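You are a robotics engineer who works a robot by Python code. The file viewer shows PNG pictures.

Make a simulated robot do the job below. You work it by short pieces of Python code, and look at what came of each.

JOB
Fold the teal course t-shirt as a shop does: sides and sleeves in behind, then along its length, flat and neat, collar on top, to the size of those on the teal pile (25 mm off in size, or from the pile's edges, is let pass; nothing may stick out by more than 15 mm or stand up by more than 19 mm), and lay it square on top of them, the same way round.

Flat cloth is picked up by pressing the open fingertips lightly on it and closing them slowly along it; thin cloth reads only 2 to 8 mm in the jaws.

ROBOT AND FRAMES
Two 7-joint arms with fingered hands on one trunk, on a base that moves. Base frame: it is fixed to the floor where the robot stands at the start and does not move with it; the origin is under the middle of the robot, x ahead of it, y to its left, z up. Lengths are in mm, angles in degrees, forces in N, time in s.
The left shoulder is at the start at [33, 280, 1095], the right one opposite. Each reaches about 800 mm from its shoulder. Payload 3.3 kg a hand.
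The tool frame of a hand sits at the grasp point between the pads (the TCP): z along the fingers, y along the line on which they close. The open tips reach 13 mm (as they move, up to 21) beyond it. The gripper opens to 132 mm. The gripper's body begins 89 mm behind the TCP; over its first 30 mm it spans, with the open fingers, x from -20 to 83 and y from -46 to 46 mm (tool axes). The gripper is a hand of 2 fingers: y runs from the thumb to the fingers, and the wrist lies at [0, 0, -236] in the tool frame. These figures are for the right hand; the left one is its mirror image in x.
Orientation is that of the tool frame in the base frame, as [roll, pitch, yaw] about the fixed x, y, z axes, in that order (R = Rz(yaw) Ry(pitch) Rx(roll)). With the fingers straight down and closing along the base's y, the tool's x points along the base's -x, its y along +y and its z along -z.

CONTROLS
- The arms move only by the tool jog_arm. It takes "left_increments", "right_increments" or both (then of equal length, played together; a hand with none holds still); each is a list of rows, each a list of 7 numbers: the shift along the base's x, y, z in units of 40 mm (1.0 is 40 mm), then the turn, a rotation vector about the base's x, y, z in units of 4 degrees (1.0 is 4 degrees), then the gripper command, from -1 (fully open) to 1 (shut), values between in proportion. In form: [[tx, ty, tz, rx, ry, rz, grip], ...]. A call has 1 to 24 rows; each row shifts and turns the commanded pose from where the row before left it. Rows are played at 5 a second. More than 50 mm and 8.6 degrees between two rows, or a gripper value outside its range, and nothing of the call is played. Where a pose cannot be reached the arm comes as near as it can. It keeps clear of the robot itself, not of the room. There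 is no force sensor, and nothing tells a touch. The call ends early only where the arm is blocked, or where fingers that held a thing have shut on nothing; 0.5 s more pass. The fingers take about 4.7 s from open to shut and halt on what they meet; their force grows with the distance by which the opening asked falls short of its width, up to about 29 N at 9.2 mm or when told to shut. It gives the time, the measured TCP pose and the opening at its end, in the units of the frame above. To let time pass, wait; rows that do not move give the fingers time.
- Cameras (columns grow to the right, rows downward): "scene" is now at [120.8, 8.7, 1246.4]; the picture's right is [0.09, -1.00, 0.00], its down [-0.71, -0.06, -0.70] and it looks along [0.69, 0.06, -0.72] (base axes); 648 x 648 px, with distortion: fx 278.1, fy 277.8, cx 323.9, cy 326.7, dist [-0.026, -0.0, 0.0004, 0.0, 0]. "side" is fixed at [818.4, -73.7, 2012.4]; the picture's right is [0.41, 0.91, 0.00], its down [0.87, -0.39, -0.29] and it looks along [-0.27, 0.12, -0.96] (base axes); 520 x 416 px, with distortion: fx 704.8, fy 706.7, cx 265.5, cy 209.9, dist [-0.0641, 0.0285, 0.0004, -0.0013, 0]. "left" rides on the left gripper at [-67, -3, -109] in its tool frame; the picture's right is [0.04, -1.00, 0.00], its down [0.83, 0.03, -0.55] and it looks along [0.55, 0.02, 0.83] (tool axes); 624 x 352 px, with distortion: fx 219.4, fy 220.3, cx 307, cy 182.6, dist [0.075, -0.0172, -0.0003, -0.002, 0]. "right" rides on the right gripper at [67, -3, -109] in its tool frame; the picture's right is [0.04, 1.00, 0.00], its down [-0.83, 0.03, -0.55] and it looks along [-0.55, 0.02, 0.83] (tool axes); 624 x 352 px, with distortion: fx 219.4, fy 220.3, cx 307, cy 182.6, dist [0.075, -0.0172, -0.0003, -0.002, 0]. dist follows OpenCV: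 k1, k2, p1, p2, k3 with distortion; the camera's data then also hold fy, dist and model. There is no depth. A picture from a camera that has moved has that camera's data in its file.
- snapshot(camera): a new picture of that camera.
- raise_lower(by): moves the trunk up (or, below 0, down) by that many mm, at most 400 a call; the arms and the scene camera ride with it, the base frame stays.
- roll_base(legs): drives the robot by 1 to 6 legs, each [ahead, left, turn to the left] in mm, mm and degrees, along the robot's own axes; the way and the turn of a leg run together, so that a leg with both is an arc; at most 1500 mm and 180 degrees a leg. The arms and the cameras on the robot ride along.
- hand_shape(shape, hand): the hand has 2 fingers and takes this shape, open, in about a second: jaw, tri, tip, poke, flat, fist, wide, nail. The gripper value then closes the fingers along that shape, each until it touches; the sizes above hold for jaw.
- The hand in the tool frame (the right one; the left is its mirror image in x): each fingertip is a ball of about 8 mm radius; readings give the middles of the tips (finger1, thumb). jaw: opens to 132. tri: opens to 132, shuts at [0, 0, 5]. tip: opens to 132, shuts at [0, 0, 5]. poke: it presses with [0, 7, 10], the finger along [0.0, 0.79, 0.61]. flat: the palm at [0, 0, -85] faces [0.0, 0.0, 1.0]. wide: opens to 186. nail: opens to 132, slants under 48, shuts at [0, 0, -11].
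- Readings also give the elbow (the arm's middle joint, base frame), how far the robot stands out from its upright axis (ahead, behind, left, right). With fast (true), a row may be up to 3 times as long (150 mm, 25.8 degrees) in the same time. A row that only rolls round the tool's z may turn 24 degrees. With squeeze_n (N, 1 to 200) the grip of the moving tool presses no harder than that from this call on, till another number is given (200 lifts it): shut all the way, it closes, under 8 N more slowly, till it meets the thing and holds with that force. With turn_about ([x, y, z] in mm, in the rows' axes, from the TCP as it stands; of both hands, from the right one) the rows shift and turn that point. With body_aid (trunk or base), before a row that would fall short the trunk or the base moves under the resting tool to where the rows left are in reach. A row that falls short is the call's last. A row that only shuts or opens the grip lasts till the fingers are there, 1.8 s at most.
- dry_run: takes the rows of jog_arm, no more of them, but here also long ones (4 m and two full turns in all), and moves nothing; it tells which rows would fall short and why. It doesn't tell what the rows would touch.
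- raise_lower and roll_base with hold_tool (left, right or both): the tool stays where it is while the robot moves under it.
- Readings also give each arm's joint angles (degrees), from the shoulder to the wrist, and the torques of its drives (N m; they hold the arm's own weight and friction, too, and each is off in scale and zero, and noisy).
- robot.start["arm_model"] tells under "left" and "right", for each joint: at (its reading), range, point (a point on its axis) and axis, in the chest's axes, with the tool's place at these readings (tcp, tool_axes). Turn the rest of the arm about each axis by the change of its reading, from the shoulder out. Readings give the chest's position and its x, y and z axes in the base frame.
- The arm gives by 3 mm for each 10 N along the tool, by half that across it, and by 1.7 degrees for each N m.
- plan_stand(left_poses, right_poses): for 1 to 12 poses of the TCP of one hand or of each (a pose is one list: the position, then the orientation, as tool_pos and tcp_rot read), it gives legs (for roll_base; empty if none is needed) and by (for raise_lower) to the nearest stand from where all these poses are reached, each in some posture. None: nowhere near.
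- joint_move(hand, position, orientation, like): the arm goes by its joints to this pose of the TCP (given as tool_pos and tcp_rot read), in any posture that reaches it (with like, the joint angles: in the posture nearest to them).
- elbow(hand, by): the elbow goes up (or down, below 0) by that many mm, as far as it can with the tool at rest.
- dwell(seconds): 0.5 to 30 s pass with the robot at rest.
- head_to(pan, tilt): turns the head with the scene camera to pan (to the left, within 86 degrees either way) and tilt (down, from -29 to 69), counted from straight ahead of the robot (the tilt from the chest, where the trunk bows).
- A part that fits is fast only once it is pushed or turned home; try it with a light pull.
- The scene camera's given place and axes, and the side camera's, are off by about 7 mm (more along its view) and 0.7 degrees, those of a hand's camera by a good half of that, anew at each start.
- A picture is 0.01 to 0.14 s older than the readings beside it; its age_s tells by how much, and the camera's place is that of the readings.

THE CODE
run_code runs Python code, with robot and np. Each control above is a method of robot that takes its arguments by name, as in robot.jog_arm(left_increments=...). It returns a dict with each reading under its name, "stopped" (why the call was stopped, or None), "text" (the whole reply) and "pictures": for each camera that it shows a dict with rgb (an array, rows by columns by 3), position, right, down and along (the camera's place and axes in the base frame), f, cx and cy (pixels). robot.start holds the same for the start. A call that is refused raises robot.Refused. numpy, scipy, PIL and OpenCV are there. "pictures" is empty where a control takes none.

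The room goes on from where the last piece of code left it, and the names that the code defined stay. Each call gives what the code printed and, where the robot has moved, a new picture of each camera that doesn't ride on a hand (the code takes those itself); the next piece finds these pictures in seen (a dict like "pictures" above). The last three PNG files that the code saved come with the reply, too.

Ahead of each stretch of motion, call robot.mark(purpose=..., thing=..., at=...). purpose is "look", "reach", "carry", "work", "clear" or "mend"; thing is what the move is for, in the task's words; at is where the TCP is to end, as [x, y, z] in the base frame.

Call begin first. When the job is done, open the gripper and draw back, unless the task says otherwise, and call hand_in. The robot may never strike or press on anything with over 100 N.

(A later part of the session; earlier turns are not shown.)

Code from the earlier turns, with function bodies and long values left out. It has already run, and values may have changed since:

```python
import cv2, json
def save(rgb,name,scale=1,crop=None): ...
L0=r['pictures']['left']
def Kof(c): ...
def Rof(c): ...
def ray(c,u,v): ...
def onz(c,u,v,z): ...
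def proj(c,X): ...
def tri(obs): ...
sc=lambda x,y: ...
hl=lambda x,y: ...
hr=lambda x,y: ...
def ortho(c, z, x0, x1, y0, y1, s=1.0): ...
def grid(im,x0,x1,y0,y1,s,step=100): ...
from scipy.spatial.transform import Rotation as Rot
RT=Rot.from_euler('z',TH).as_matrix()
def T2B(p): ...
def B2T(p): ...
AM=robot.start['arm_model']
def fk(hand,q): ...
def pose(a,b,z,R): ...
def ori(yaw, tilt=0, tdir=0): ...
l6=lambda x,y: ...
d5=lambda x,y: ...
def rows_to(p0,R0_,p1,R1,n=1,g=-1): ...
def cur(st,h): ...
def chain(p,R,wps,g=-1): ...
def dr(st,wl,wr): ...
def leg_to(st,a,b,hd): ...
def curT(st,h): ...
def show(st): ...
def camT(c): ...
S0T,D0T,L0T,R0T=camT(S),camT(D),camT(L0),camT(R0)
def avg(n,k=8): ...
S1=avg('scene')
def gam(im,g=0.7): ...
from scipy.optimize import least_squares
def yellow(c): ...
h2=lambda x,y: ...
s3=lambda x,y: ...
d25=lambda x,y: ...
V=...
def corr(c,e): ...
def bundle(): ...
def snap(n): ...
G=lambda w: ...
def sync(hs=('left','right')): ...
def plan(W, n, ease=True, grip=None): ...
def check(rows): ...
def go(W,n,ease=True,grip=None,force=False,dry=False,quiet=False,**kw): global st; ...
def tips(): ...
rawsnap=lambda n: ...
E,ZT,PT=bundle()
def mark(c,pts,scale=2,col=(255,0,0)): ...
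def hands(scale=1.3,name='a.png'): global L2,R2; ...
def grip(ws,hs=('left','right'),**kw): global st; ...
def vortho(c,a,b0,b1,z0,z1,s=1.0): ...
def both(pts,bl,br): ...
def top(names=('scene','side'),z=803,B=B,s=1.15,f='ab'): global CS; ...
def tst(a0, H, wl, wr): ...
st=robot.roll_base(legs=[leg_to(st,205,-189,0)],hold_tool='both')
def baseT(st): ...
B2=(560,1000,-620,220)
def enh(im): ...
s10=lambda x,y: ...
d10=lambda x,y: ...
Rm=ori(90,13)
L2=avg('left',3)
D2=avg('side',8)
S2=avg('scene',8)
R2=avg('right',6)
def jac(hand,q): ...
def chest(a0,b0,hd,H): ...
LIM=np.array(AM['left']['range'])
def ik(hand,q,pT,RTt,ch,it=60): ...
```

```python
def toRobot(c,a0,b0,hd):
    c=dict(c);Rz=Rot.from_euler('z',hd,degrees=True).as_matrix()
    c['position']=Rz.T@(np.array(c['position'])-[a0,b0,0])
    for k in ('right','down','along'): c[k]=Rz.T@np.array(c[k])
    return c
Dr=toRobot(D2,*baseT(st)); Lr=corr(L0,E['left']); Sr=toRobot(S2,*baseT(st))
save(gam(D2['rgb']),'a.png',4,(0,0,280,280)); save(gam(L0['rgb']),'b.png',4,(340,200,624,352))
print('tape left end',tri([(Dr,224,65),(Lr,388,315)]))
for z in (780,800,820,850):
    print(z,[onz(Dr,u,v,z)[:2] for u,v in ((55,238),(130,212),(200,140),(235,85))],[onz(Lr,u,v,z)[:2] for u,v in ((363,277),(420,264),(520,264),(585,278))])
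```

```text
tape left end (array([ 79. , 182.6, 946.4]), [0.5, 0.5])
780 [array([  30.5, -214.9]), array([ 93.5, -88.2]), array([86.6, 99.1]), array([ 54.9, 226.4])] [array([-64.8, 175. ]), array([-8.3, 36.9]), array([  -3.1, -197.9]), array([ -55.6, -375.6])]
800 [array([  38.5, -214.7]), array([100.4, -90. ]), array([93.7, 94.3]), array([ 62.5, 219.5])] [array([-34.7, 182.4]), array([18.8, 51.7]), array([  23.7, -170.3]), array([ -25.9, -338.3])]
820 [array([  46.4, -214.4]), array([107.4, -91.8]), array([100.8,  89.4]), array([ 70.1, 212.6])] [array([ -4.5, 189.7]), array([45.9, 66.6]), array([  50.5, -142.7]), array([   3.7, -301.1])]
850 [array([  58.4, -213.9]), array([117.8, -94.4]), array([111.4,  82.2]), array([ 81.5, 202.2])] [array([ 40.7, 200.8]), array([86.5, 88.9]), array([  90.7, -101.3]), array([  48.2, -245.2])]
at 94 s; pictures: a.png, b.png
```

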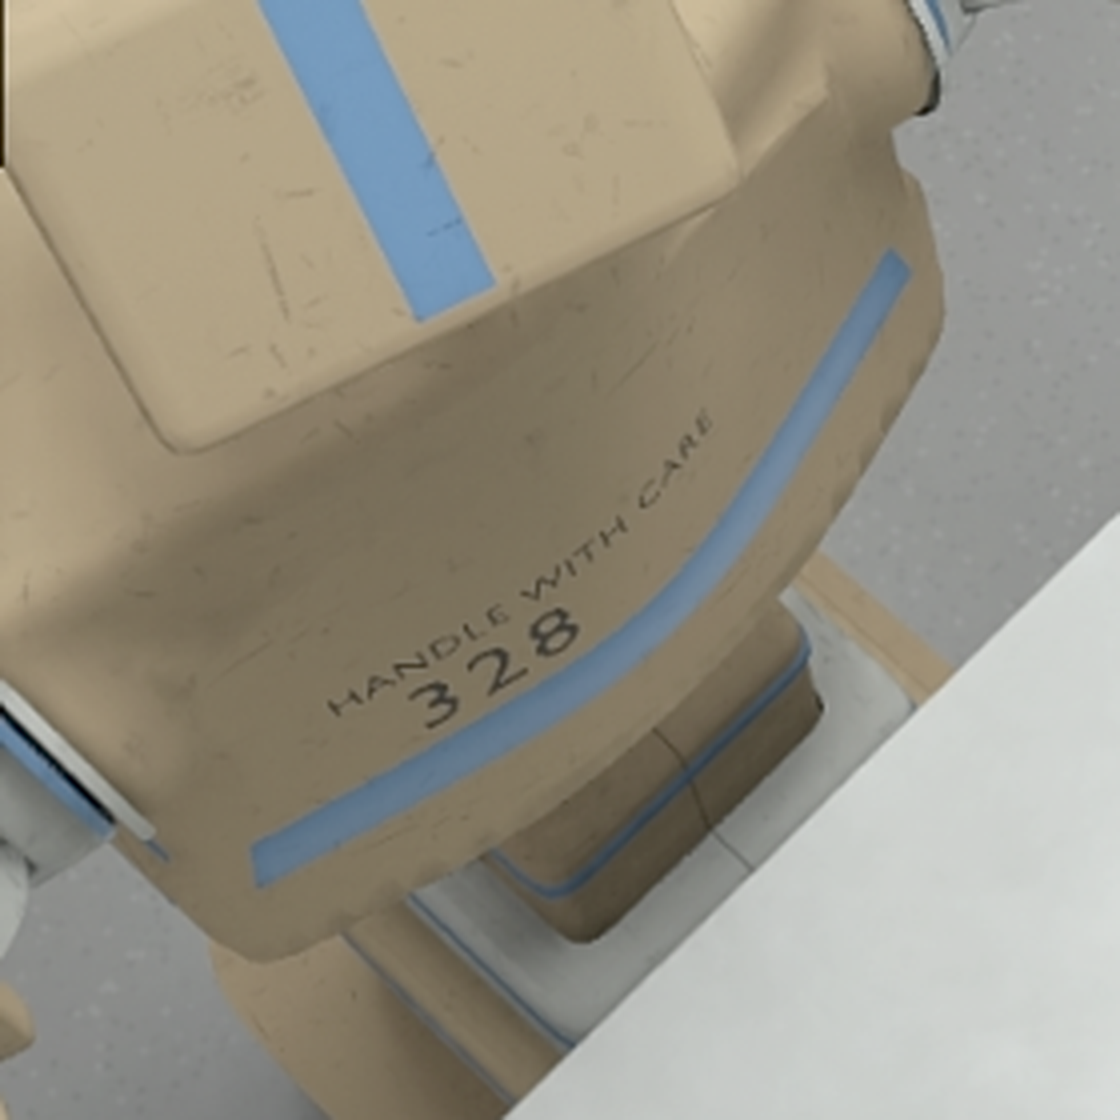

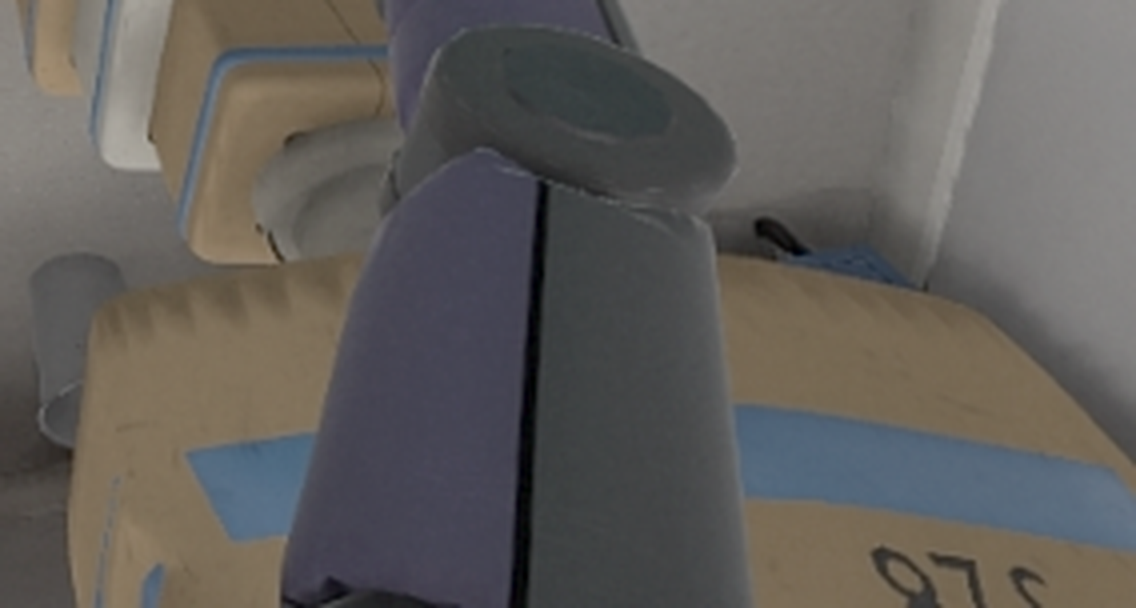

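```python
def hand_R(phi,psi=0,yaw=0):
    # closing along b; fingers lean phi toward +a, then are turned psi about a (toward -b)
    return Rot.from_euler('x',-psi,degrees=True).as_matrix()@ori(yaw,phi,0)
print(hand_R(40,60)[:,2])
def segd(p1,q1,p2,q2):
    t=np.linspace(0,1,8)[:,None];A=p1+t*(q1-p1);Bq=p2+t*(q2-p2);return np.linalg.norm(A[:,None]-Bq[None],axis=2).min()
def evalpath(ch,WL,WR,q0=None,verbose=False):
    q={h:np.array(q0[h] if q0 else st[h+'_joint angles']) for h in ('left','right')};worst=0;out=[]
    for wl,wr in zip(WL,WR):
        Ps={};row=[]
        for h,w in (('left',wl),('right',wr)):
            q[h],e,P=ik(h,q[h],w[0],w[1],ch);worst=max(worst,e);Ps[h]=[P[1],P[3],P[4],P[5],np.array(w[0],float)];row.append((h,q[h].round(),round(e,1),P[3].round()))
        d=min(segd(Ps['left'][i],Ps['left'][i+1],Ps['right'][j],Ps['right'][j+1]) for i in range(4) for j in range(4))
        out.append((row,d))
        if verbose: print(*row,'dist',round(d))
    return worst,min(o[1] for o in out),min(r[1][3] for o in out for r in o[0]),q
def drT(a0,b0,hd,H,WL,WR,n=24):
    # dry run as if the robot stood there
    a1,b1,h1=baseT(st);H1=384-st['trunk travel left (down, up)'][1]
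    Rz=Rot.from_euler('z',h1-hd,degrees=True).as_matrix()
    f=lambda w:(Rz@(np.array(w[0],float)-[a0,b0,H])+[a1,b1,H1],Rz@w[1])
    kw={}
    k=max(1,n//len(WL))
    for h,W in (('left',WL),('right',WR)):
        p,R=cur(st,h); kw[h+'_increments']=chain(p,R,[(RT@f(w)[0],RT@f(w)[1],k) for w in W],G(45))
    t=robot.dry_run(**kw)['text']
    return 'rows/pt %d: '%k+' | '.join(l[:170] for l in t.split('\n') if 'fingertips' not in l)
for hd in (-10,-20,-30):
  for pl_,pr_ in ((30,30),(40,35)):
    for db in (-60,0,60,120):
        pts=[(-485,900),(-485,815),(-400,930),(-300,1040),(-200,1105)]
        WL=[([865,b,z],hand_R(pl_)) for b,z in pts];WR=[([688,b,z],hand_R(pr_)) for b,z in pts]
        w,d,e,_=evalpath(chest(250,-380+db,hd,0),WL,WR); print(hd,pl_,pr_,-380+db,'err %.0f dist %.0f minelbow %.0f'%(w,d,e))
```

```text
[ 0.6 -0.7 -0.4]
-10 30 30 -440 err 137 dist 100 minelbow 42
-10 30 30 -380 err 101 dist 127 minelbow 23
-10 30 30 -320 err 71 dist 129 minelbow 2
-10 30 30 -260 err 85 dist 125 minelbow 2
-10 40 35 -440 err 134 dist 104 minelbow 57
-10 40 35 -380 err 197 dist 114 minelbow 2
-10 40 35 -320 err 69 dist 111 minelbow 2
-10 40 35 -260 err 71 dist 114 minelbow 2
-20 30 30 -440 err 201 dist 132 minelbow 68
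-20 30 30 -380 err 155 dist 112 minelbow 46
-20 30 30 -320 err 95 dist 117 minelbow 37
-20 30 30 -260 err 64 dist 107 minelbow 36
-20 40 35 -440 err 200 dist 120 minelbow 76
-20 40 35 -380 err 159 dist 108 minelbow 57
-20 40 35 -320 err 97 dist 124 minelbow 13
-20 40 35 -260 err 61 dist 112 minelbow 14
-30 30 30 -440 err 206 dist 154 minelbow 81
-30 30 30 -380 err 188 dist 138 minelbow 71
-30 30 30 -320 err 120 dist 119 minelbow 46
-30 30 30 -260 err 87 dist 120 minelbow 30
-30 40 35 -440 err 189 dist 133 minelbow 71
-30 40 35 -380 err 192 dist 119 minelbow 78
-30 40 35 -320 err 131 dist 107 minelbow 56
-30 40 35 -260 err 73 dist 112 minelbow 35
at 94 s; pictures: none, as the robot has not moved
```

```python
def ik2(hand,q0,pT,RTt,ch,reg=0.05,margin=3):
    c,Rc=ch;p1=Rc.T@(np.array(pT,float)-c);R1=Rc.T@RTt;q0=np.array(q0,float)
    lo,hi=LIM[:,0]+margin,LIM[:,1]-margin; lo=lo.copy();lo[3]=15
    def f(q):
        p,R,J,P=jac(hand,q);return np.r_[p-p1,200*Rot.from_matrix(R@R1.T).as_rotvec(),reg*(q-q0)]
    def g(q):
        p,R,J,P=jac(hand,q);return np.vstack([J*np.pi/180,reg*np.eye(7)])
    s=least_squares(f,np.clip(q0,lo+.1,hi-.1),g,bounds=(lo,hi),max_nfev=40)
    return s.x,np.linalg.norm(s.fun[:6]),jac(hand,s.x)[3]@Rc.T+c
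import time;t0=time.time()
for hd in (0,-15,-30):
  ch=chest(255,0,hd,0)
  for h,a,phis in (('left',865,(30,45)),('right',688,(20,40))):
    for phi in phis:
      for z in (815,1100):
        okb=[]
        for b in range(-400,401,50):
            q,e,P=ik2(h,[100,15,-110,70,-50,15,-60] ,[a,b,z],hand_R(phi),ch)
            if e<2: okb.append(b)
        print(hd,h,phi,z,(min(okb),max(okb),len(okb)) if okb else None)
print(time.time()-t0)
```

```text
0 left 30 815 (50, 400, 8)
0 left 30 1100 (150, 400, 6)
0 left 45 815 (-50, 400, 10)
0 left 45 1100 (50, 400, 8)
0 right 20 815 (-400, 0, 9)
0 right 20 1100 (-400, 0, 9)
0 right 40 815 (-400, 100, 11)
0 right 40 1100 (-400, 0, 9)
-15 left 30 815 (-50, 400, 10)
-15 left 30 1100 (0, 400, 9)
-15 left 45 815 (-150, 400, 12)
-15 left 45 1100 (-50, 400, 10)
-15 right 20 815 (-400, -50, 8)
-15 right 20 1100 (-400, -100, 7)
-15 right 40 815 (-400, -50, 8)
-15 right 40 1100 (-400, -50, 8)
-30 left 30 815 (-150, 400, 12)
-30 left 30 1100 (-100, 150, 6)
-30 left 45 815 (-250, 400, 14)
-30 left 45 1100 (-150, 400, 9)
-30 right 20 815 (-400, -150, 6)
-30 right 20 1100 (-350, -250, 3)
-30 right 40 815 (-400, -100, 7)
-30 right 40 1100 (-400, -100, 7)
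4.947166442871094
at 94 s; pictures: none, as the robot has not moved
```

```python
def rng(h,a,z,R,ch,step=25):
    q0=[100,15,-110,70,-50,15,-60]
    sgn=-1 if h=='left' else 1
    b=-sgn*300-0; last=None; q=q0
    for b in np.arange(-sgn*400,sgn*601,sgn*step):
        q1,e,P=ik2(h,q,[a,b,z],R,ch)
        if e<2: last=(int(b),q1.round().astype(int).tolist());q=q1
        elif last: break
    return last
for hd in (-15,-30):
  ch=chest(270,0,hd,0)
  for h,a,phi,psis in (('left',865,40,(0,35,65)),('right',690,35,(35,0,-35))):
    for psi in psis:
      print(hd,h,phi,psi,[rng(h,a,z,hand_R(phi,psi),ch) for z in (830,1130)])
```

```text
-15 left 40 0 [(-150, [78, -20, -56, 32, -45, -71, -161]), (-50, [141, -20, -136, 38, -72, 37, -109])]
-15 left 40 35 [(-250, [87, -20, -101, 34, -36, -24, -105]), (-200, [132, -17, -114, 38, -55, 17, -83])]
-15 left 40 65 [(-300, [73, -17, -100, 33, 1, -20, -108]), (-300, [117, -15, -98, 43, -35, -11, -75])]
-15 right 35 35 [(-250, [116, -17, -128, 103, -81, -18, 94]), (-200, [160, -16, -115, 83, -81, 26, 58])]
-15 right 35 0 [(-50, [102, -17, -99, 91, -80, -27, 93]), (-50, [150, -16, -94, 66, -80, 25, 73])]
-15 right 35 -35 [(125, [83, -19, -92, 81, -48, -40, 77]), (125, [144, -20, -91, 69, -51, 15, 108])]
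-30 left 40 0 [(-250, [81, -20, -52, 20, -32, -73, -167]), (-125, [144, -14, -141, 48, -75, 36, -99])]
-30 left 40 35 [(-350, [81, -20, -77, 18, -28, -37, -130]), (-50, [-29, 144, 63, 105, -63, 1, -67])]
-30 left 40 65 [(-375, [77, -8, -108, 39, -1, -31, -93]), (-400, [107, -15, -70, 27, -36, -30, -105])]
-30 right 35 35 [(-275, [106, -19, -116, 84, -81, -29, 66]), (-250, [151, -20, -108, 67, -81, 16, 41])]
-30 right 35 0 [(-100, [94, -19, -92, 81, -75, -32, 66]), (-100, [154, -20, -104, 63, -60, 36, 70])]
-30 right 35 -35 [(50, [73, -18, -82, 79, -48, -36, 52]), (50, [137, -20, -83, 66, -52, 17, 91])]
at 94 s; pictures: none, as the robot has not moved
```

```python
def foldpath(pl_=40,pr_=35,aL=865,aR=690):
    pts=[(-485,900,0,0),(-485,815,0,0),(-520,930,25,0),(-635,1090,60,10),(-510,1095,55,-10),(-370,980,45,-30),(-250,845,35,-42)]
    return [([aL,b,z],hand_R(pl_,u)) for b,z,u,v in pts],[([aR,b,z],hand_R(pr_,v)) for b,z,u,v in pts]
for hd,b0 in ((-10,-440),(-15,-400),(-15,-375),(-20,-350),(-20,-380)):
    for pl_,pr_ in ((40,35),(35,40)):
        print(hd,b0,pl_,pr_,drT(270,b0,hd,0,*foldpath(pl_,pr_),n=21))
```

```text
-10 -440 40 35 rows/pt 3: right hand would fall short: row 20, 21 (row 20: the arm would meet the robot's body; short by 60.0 mm and 4.0 degrees; no clear posture reaches the last pose from here; 
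-10 -440 35 40 rows/pt 3: right hand would fall short: row 19, 20, 21 (row 19: the arm would meet the robot's body; short by 36.0 mm and 2.0 degrees; no clear posture reaches the last pose from he
-15 -400 40 35 rows/pt 3: right hand would fall short: row 21 (row 21: the arm would meet the robot's body; short by 59.0 mm and 4.0 degrees; no clear posture reaches the last pose from here; it d
-15 -400 35 40 rows/pt 3: left hand would fall short: row 3 (row 3: the arm would meet the robot's body; short by 5.0 mm and 2.0 degrees; another posture of the arm reaches the last pose; with bod | right hand would fall short: row 20, 21 (row 20: the arm would meet the robot's body; short by 29.0 mm and 2.0 degrees; no clear posture reaches the last pose from here; 
-15 -375 40 35 rows/pt 3: left hand would fall short: row 3 (row 3: the arm would meet the robot's body; short by 36.0 mm and 12.0 degrees; another posture of the arm reaches the last pose; with b
-15 -375 35 40 rows/pt 3: left hand would fall short: row 3, 4, 5, 6 (row 3: the arm would meet the robot's body; short by 41.0 mm and 13.0 degrees; another posture of the arm reaches the last pos | right hand would fall short: row 21 (row 21: the arm would meet the robot's body; short by 29.0 mm and 2.0 degrees; another posture of the arm reaches the last pose; with
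-20 -350 40 35 rows/pt 3: left hand would fall short: row 3 (row 3: the arm would meet the robot's body; short by 27.0 mm and 9.0 degrees; another posture of the arm reaches the last pose; with bo
-20 -350 35 40 rows/pt 3: left hand would fall short: row 3, 4, 5, 6 (row 3: the arm would meet the robot's body; short by 28.0 mm and 9.0 degrees; another posture of the arm reaches the last pose
-20 -380 40 35 rows/pt 3: right hand would fall short: row 21 (row 21: the arm would meet the robot's body; short by 60.0 mm and 4.0 degrees; no clear posture reaches the last pose from here; it d
-20 -380 35 40 rows/pt 3: right hand would fall short: row 20, 21 (row 20: the arm would meet the robot's body; short by 18.0 mm and 1.0 degrees; no clear posture reaches the last pose from here;
at 94 s; pictures: scene, side
```

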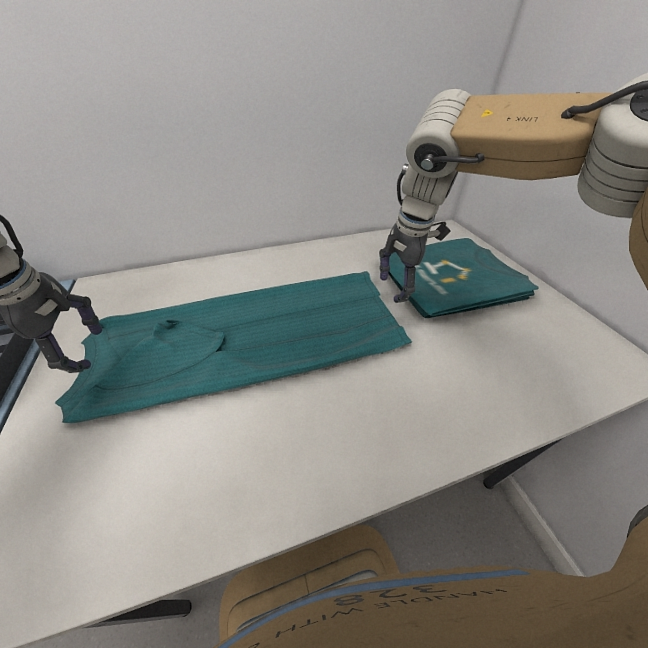

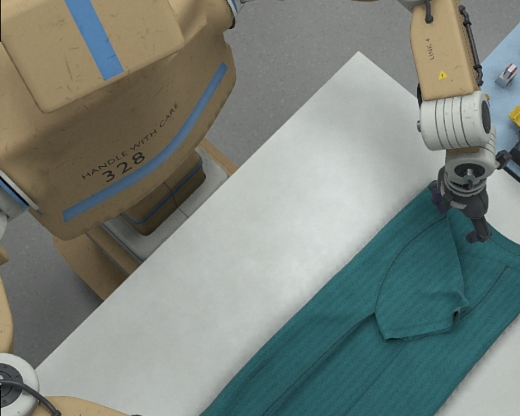

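```python
def foldpath(pl_=40,pr_=35,ve=-42,ue=35,bend=-250,pe=None,aL=865,aR=690):
    pe=pe or pr_
    pts=[(-485,900,0,0),(-485,815,0,0),(-520,930,25,0),(-635,1090,60,10),(-510,1095,55,-15),(bend-120,980,45,ve+12),(bend,845,ue,ve)]
    return [([aL,b,z],hand_R(pl_,u)) for b,z,u,v in pts],[([aR,b,z],hand_R(pr_ if i<5 else pe,v)) for i,(b,z,u,v) in enumerate(pts)]
for a0,hd,b0 in ((270,-15,-400),(250,-15,-410),(270,-10,-430),(250,-20,-390)):
    for ve,pe in ((-55,35),(-65,35),(-55,20)):
        print(a0,hd,b0,ve,pe,drT(a0,b0,hd,0,*foldpath(40,35,ve,pe=pe),n=21)[:260])
```

```text
270 -15 -400 -55 35 rows/pt 3: every row is in reach
270 -15 -400 -65 35 rows/pt 3: every row is in reach
270 -15 -400 -55 20 rows/pt 3: every row is in reach
250 -15 -410 -55 35 rows/pt 3: every row is in reach
250 -15 -410 -65 35 rows/pt 3: every row is in reach
250 -15 -410 -55 20 rows/pt 3: every row is in reach
270 -10 -430 -55 35 rows/pt 3: every row is in reach
270 -10 -430 -65 35 rows/pt 3: every row is in reach
270 -10 -430 -55 20 rows/pt 3: every row is in reach
250 -20 -390 -55 35 rows/pt 3: every row is in reach
250 -20 -390 -65 35 rows/pt 3: every row is in reach
250 -20 -390 -55 20 rows/pt 3: every row is in reach
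at 94 s; pictures: scene, side
```

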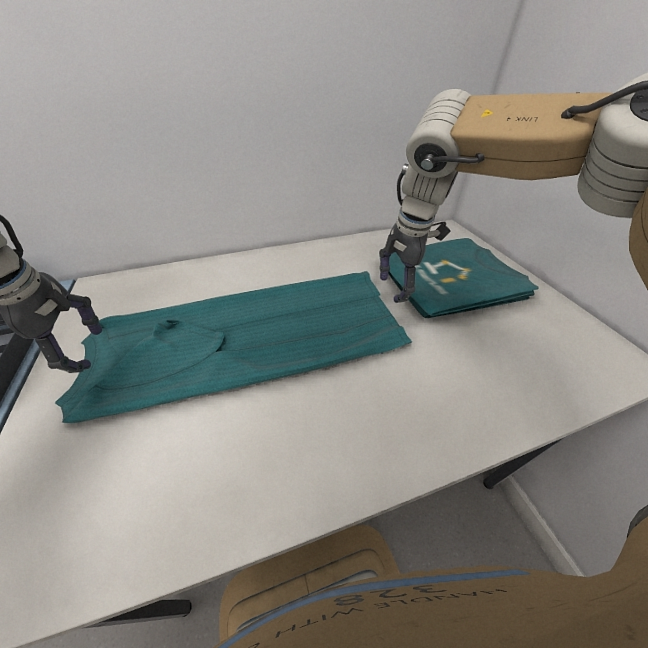

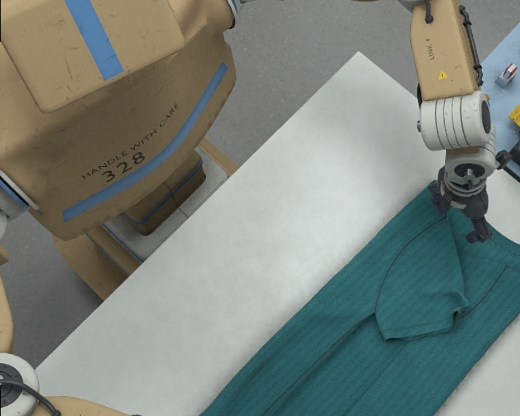

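```python
def asif(a0,b0,hd,w):
    a1,b1,h1=baseT(st);Rz=Rot.from_euler('z',h1-hd,degrees=True).as_matrix()
    return (Rz@(np.array(w[0],float)-[a0,b0,0])+[a1,b1,0],Rz@w[1])
ST2=(255,-408,-15)
wl=asif(*ST2,([865,-486,905],hand_R(40)));wr=asif(*ST2,([690,-477,905],hand_R(35)))
print(wl[0],wr[0])
robot.mark(purpose='reach',thing='teal t-shirt: hem, both corners',at=list(T2B([865,-486,905])))
W={'left':[wl],'right':[wr]}
if go(W,22,dry=True):
    go(W,22,grip={'left':G(42),'right':G(42)});tips()
    L2=avg('left',3);R2=avg('right',3);save(gam(np.vstack([L2['rgb'],R2['rgb']])),'a.png',2)
    S4=avg('scene',8);V['S4']=(dict(rawsnap('scene'),rgb=S4['rgb']),'scene')
```

```text
[ 813.6 -104.3  905. ] [ 642.2 -140.7  905. ]
{'left': (np.float64(10.3), np.float64(3.9)), 'right': (np.float64(20.6), np.float64(4.3))} every row is in reach
{'left': (np.float64(10.3), np.float64(3.9)), 'right': (np.float64(20.6), np.float64(4.3))} every row is in reach
stopped None clock 99.7 base T [ 203.7 -185.7   -0.1] chest [ 223.9 -185.8 1096.4] travel [-378.0, 383.0] pitch 3.8
  left [ 815.1 -103.3  904.7] z [ 62.  17. -77.] y [-26.  97.   0.] gap 41.2 q [ 114.9  -13.7 -121.6   56.7  -67.4   -2.9  -93. ] elb [ 502.6    1.7 1183. ]
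  right [ 643.9 -140.1  904.8] z [ 55.  15. -82.] y [-26.  97.   0.] gap 42.4 q [ 121.4  -12.8 -103.1   95.4  -70.5   -9.9   94.5] elb [ 487.1 -375.2 1220. ]
  left tool [[-0.4, 27.6, 5.4], [0.6, -29.0, 4.7]] T [[811.7, -75.7, 900.9], [825.1, -130.7, 900.6]] off cmd [ 1.6  1.  -0.3] tq [9.65, 2.48, 3.69, -2.25, 0.12, -0.47, -0.03]
  right tool [[-0.4, 29.3, 4.5], [0.4, -29.2, 4.3]] T [[639.1, -111.1, 901.4], [653.6, -167.8, 901.0]] off cmd [ 1.8  0.6 -0.2] tq [11.36, 4.68, 4.12, -2.6, 0.01, -0.48, -0.1]
at 100 s; pictures: scene, side, a.png
```

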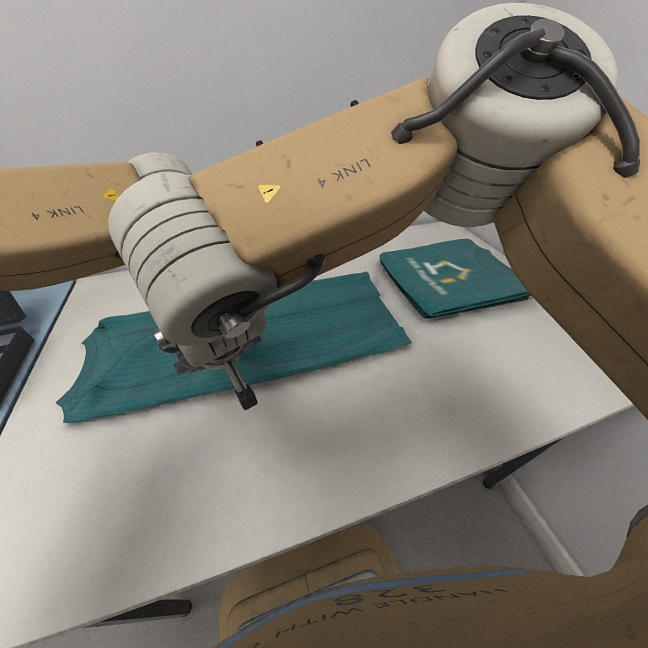

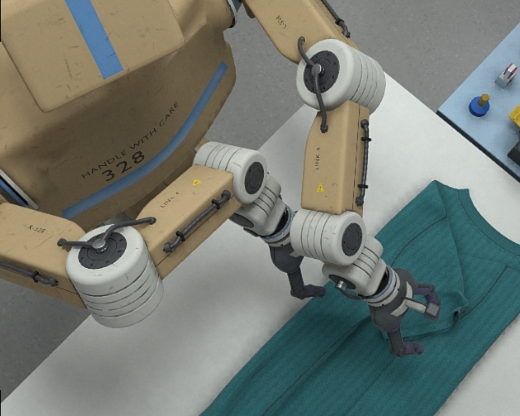

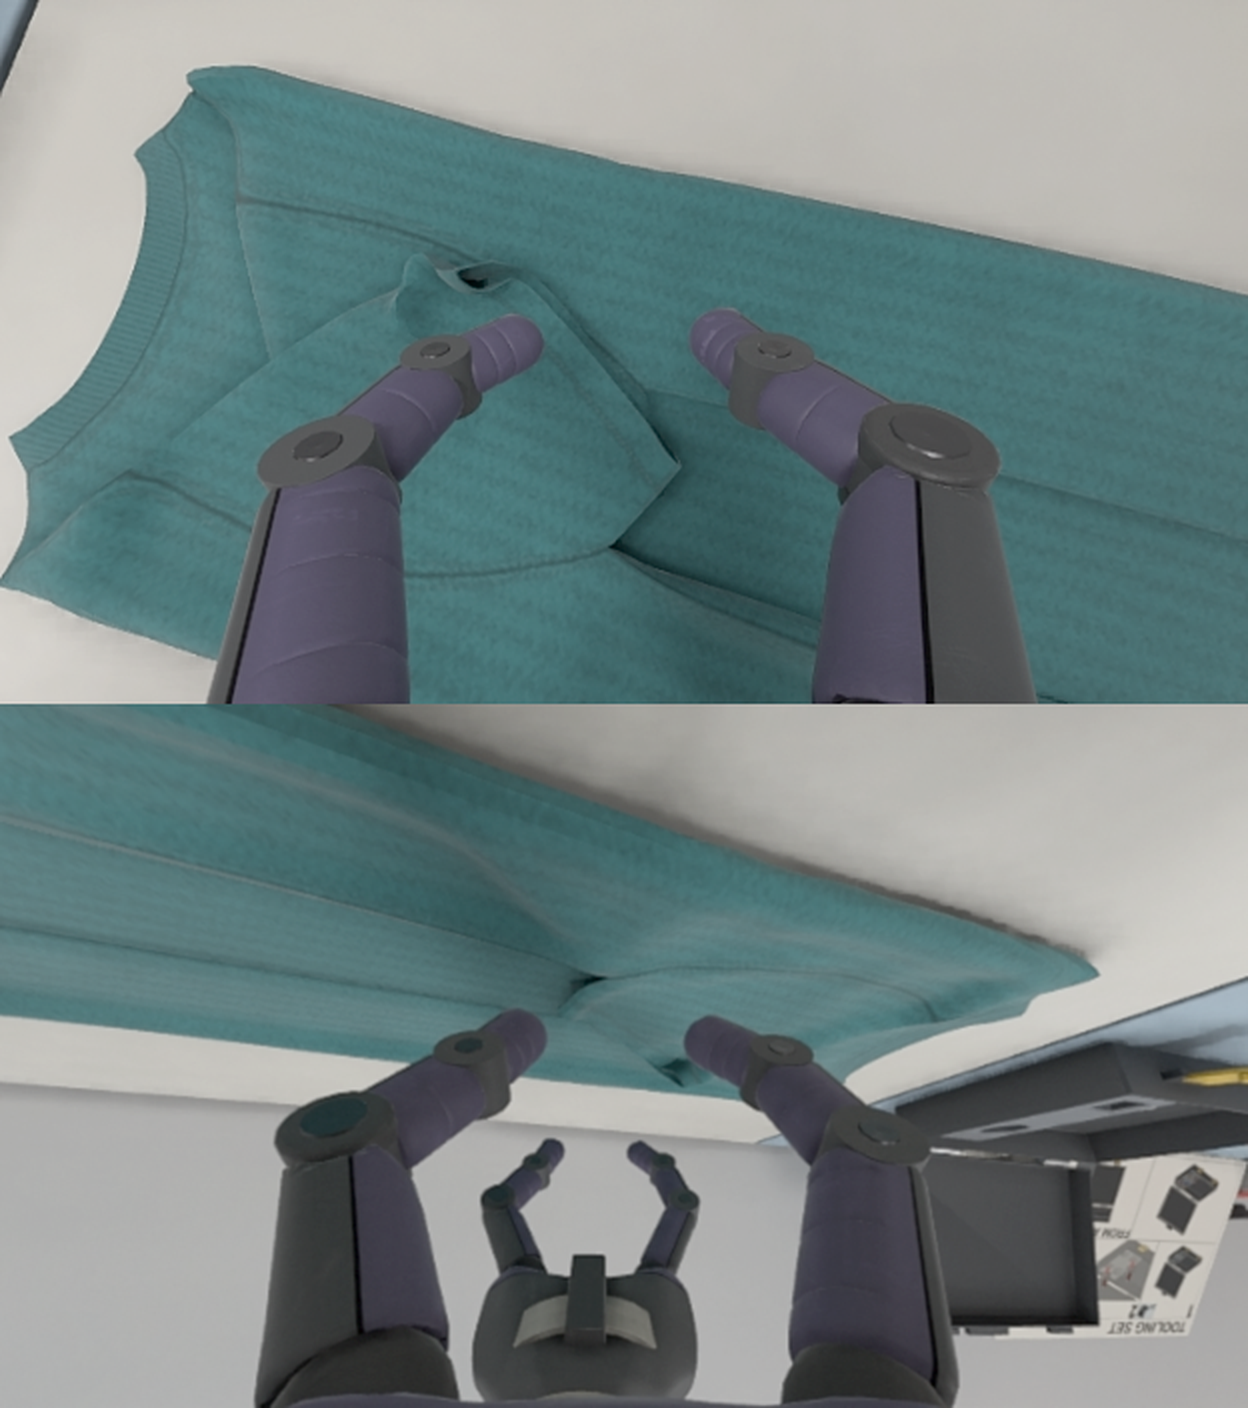

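```python
L2=avg('left',10)
im=L2['rgb'].astype(float);im=np.clip((im-[45,85,85])*3.0,0,255).astype(np.uint8)
save(im,'a.png',13,(180,110,285,185))
D2=avg('side',6)
print(tri([(L2,236,134),(S4,166.7,320.9)]))
```

```text
(array([845.8, -23.7, 831.4]), [2.1, 2.1])
at 100 s; pictures: a.png
```

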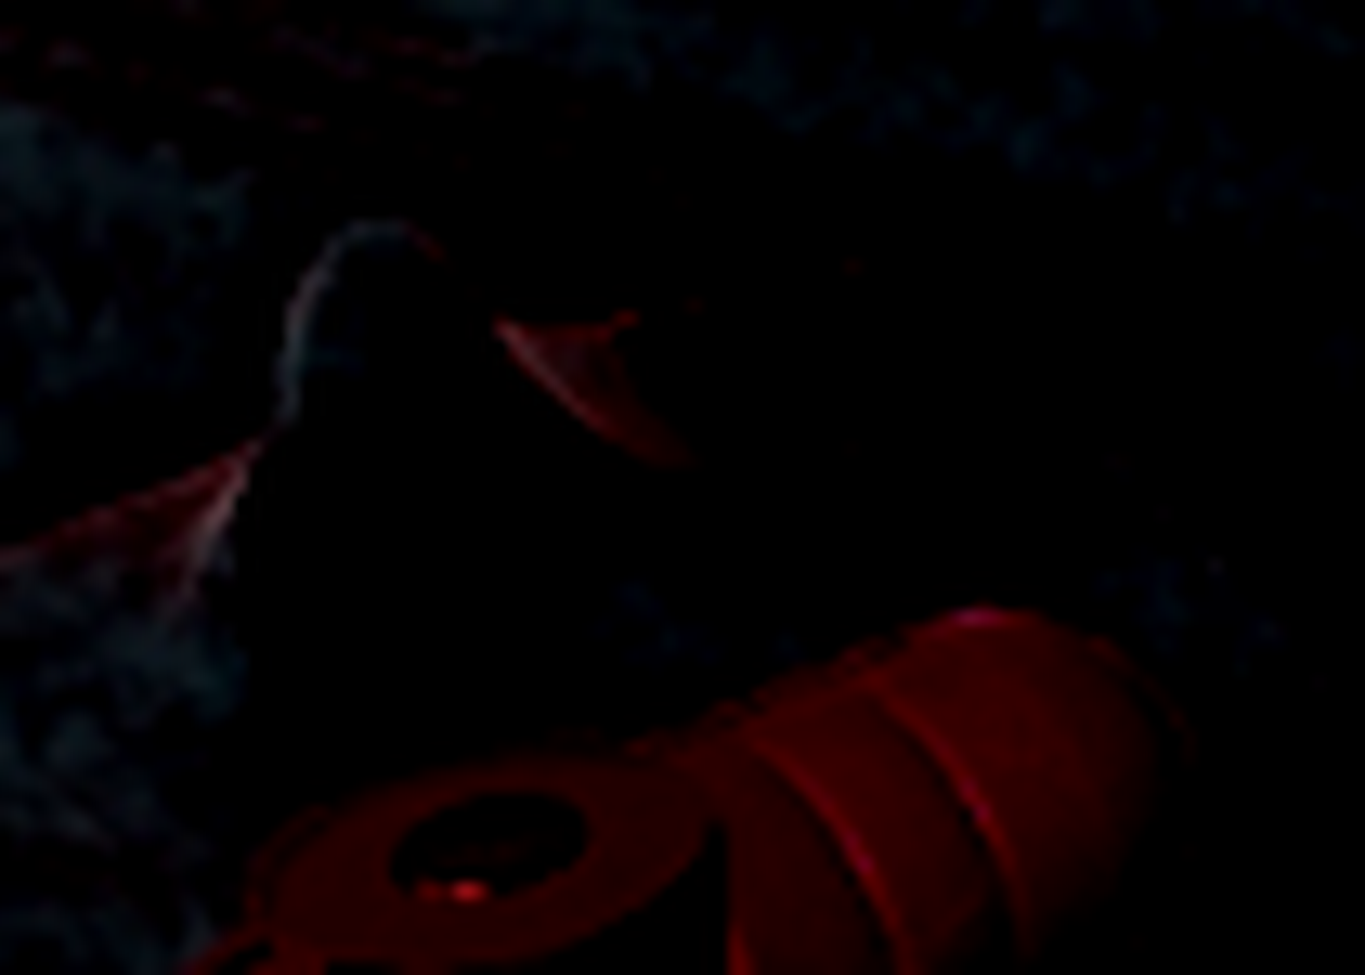

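```python
def auto(im):
    im=im.astype(float);g=im.sum(2)/3+ (im[...,0]-im[...,0].mean())*.5
    lo,hi=np.percentile(g,[1,99.5]);return np.clip((g-lo)/(hi-lo)*255,0,255).astype(np.uint8)
save(auto(L2['rgb'][110:185,180:285]),'a.png',12)
```

```text
at 100 s; pictures: a.png
```

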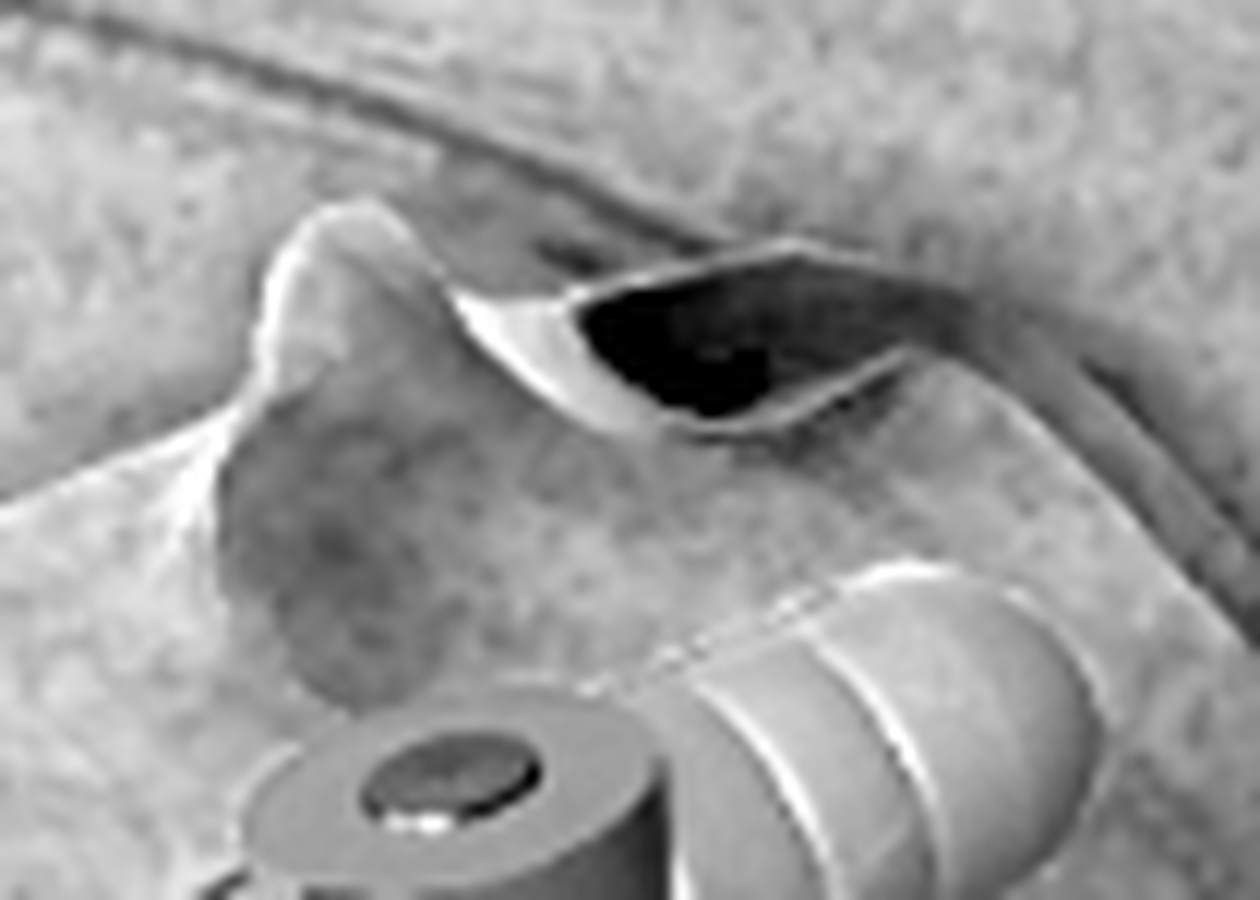

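```python
Rk=Rot.from_euler('z',15,degrees=True).as_matrix()@hand_R(40,22)
off=Rk@np.array([-0.4,27.6,5.4]); print(off,Rk@np.array([0.6,-29,4.7]))
tp=lambda p:(np.array(p,float)-off,Rk)
robot.mark(purpose='mend',thing='teal t-shirt: dented sleeve corner',at=list(T2B(tp([872,-12,824])[0])))
W={'left':[tp([812,-26,850]),tp([822,-22,826]),tp([848,-17,824]),tp([874,-12,823]),tp([880,-14,845]),(wl[0],wl[1])]}
if go(W,22,dry=True):
    go(W,22)
    L2=avg('left',6);D2=avg('side',4);S2=avg('scene',4)
    save(gam(L2['rgb']),'a.png',2);save(auto(L2['rgb'][90:185,160:305]),'b.png',8)
```

```text
[ -2.6  24.3 -13.9] [  9.8 -26.8   7.2]
{'left': (np.float64(19.8), np.float64(3.5))} every row is in reach
{'left': (np.float64(19.8), np.float64(3.5))} every row is in reach
stopped None clock 104.5 base T [ 203.7 -185.9   -0.1] chest [ 223.8 -185.9 1096.4] travel [-378.0, 383.0] pitch 3.8
  left [ 815.4 -103.9  904.9] z [ 62.  16. -76.] y [-26.  97.  -0.] gap 41.4 q [ 114.4  -13.2 -120.3   56.8  -68.    -4.3  -93.5] elb [ 504.3    3.2 1182. ]
  right [ 643.8 -140.2  904.8] z [ 55.  15. -82.] y [-26.  97.   0.] gap 42.4 q [ 121.4  -12.8 -103.1   95.4  -70.5   -9.9   94.5] elb [ 487.1 -375.2 1220. ]
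at 104 s; pictures: scene, side, a.png, b.png
```

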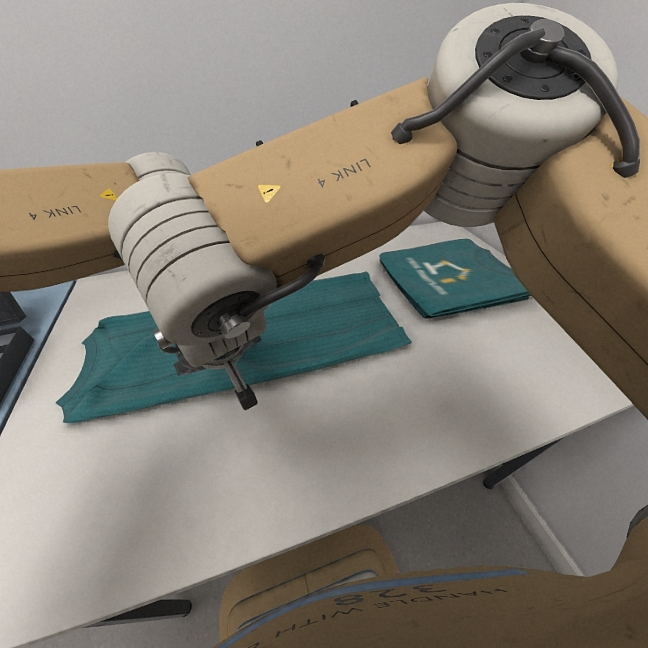

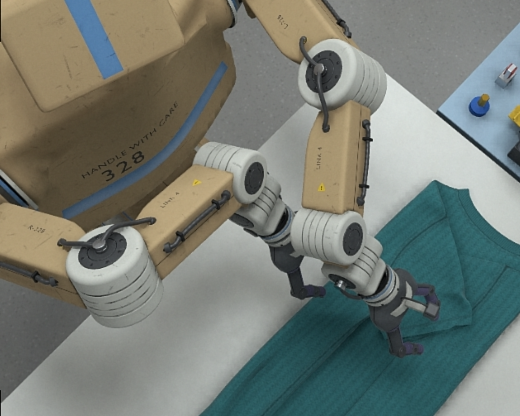

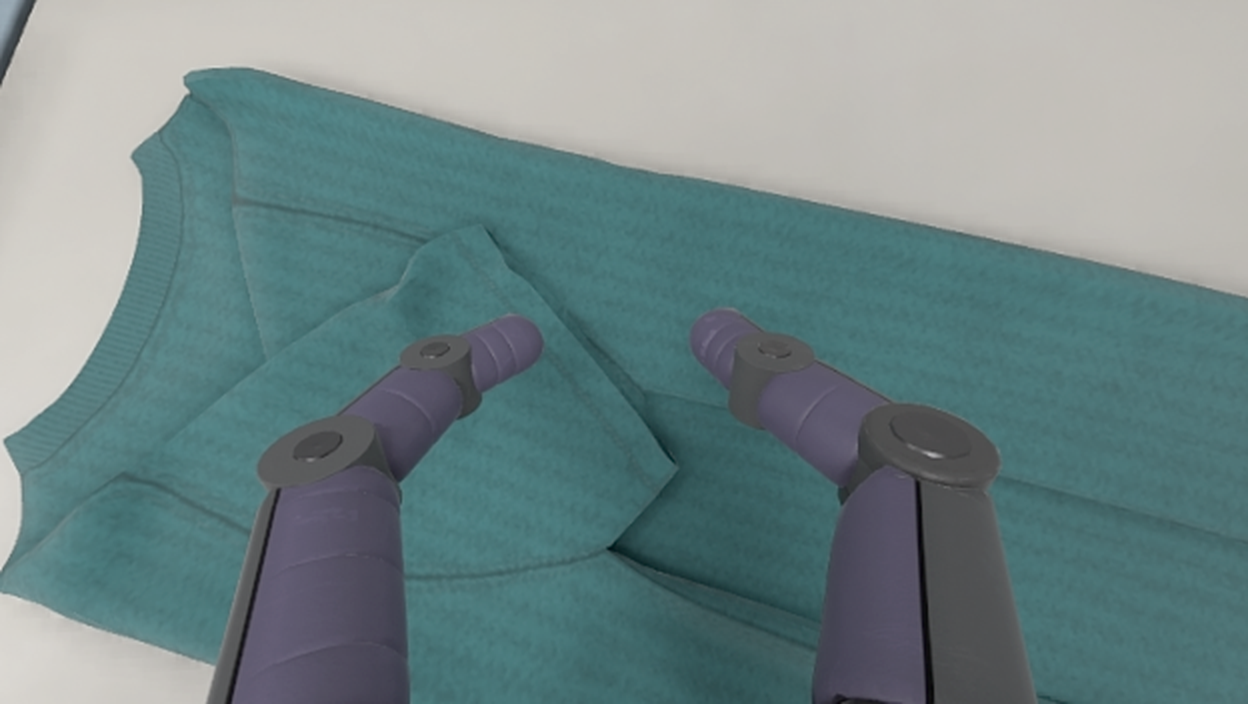

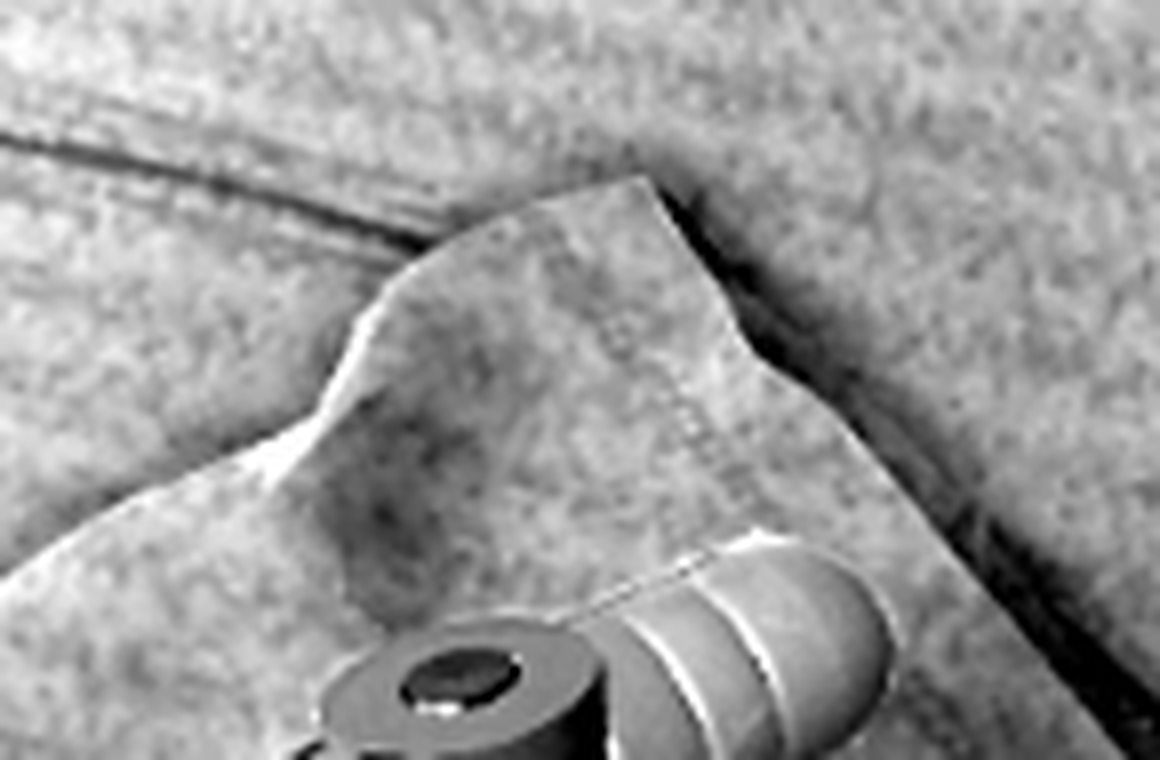

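```python
robot.mark(purpose='reach',thing='teal t-shirt: hem, both corners',at=list(T2B([865,-486,905])))
lg=leg_to(st,*ST2);print(lg)
st=robot.roll_base(legs=[lg]);show(st);sync();tips()
L2=avg('left',4);R2=avg('right',4);S5=avg('scene',8)
V['L5']=(dict(rawsnap('left'),rgb=L2['rgb']),'left');V['R5']=(dict(rawsnap('right'),rgb=R2['rgb']),'right');V['S5']=(dict(rawsnap('scene'),rgb=S5['rgb']),'scene')
save(gam(np.vstack([L2['rgb'],R2['rgb']])),'a.png',2)
B5=(600,1020,-1000,-300)
save(np.vstack([grid(gam(ortho(c,805,*B5,s=1.8)),*B5,1.8,50) for c in (S5,L2)]),'b.png')
```

```text
[80.21938860788164, -214.04318272266124, -14.946745869732503]
stopped None clock 107.3 base T [ 254.2 -411.8  -14.8] chest [ 273.9 -416.9 1095.9] travel [-378.0, 383.0] pitch 3.8
  left [ 867.  -488.2  904.8] z [ 64.   0. -77.] y [ -0. 100.   0.] gap 41.4 q [ 114.4  -13.2 -120.3   56.7  -68.    -4.2  -93.7] elb [ 593.  -304.9 1181. ]
  right [ 691.5 -479.5  904.8] z [ 57.   1. -82.] y [ -1. 100.   0.] gap 42.4 q [112.7 -11.6 -93.3  92.9 -81.8 -16.9  90.1] elb [ 494.2 -675.8 1186. ]
  left tool [[-0.4, 27.6, 5.4], [0.6, -29.0, 4.7]] T [[870.7, -460.6, 900.9], [869.6, -517.2, 900.8]] off cmd [0. 0. 0.] tq [9.32, 1.88, 3.72, -2.15, 0.16, -0.48, -0.04]
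  right tool [[-0.4, 29.3, 4.5], [0.4, -29.2, 4.3]] T [[694.2, -450.2, 901.4], [693.9, -508.7, 901.0]] off cmd [0. 0. 0.] tq [11.63, 3.48, 4.85, -1.92, 0.09, -0.42, -0.08]
at 107 s; pictures: scene, side, a.png, b.png
```

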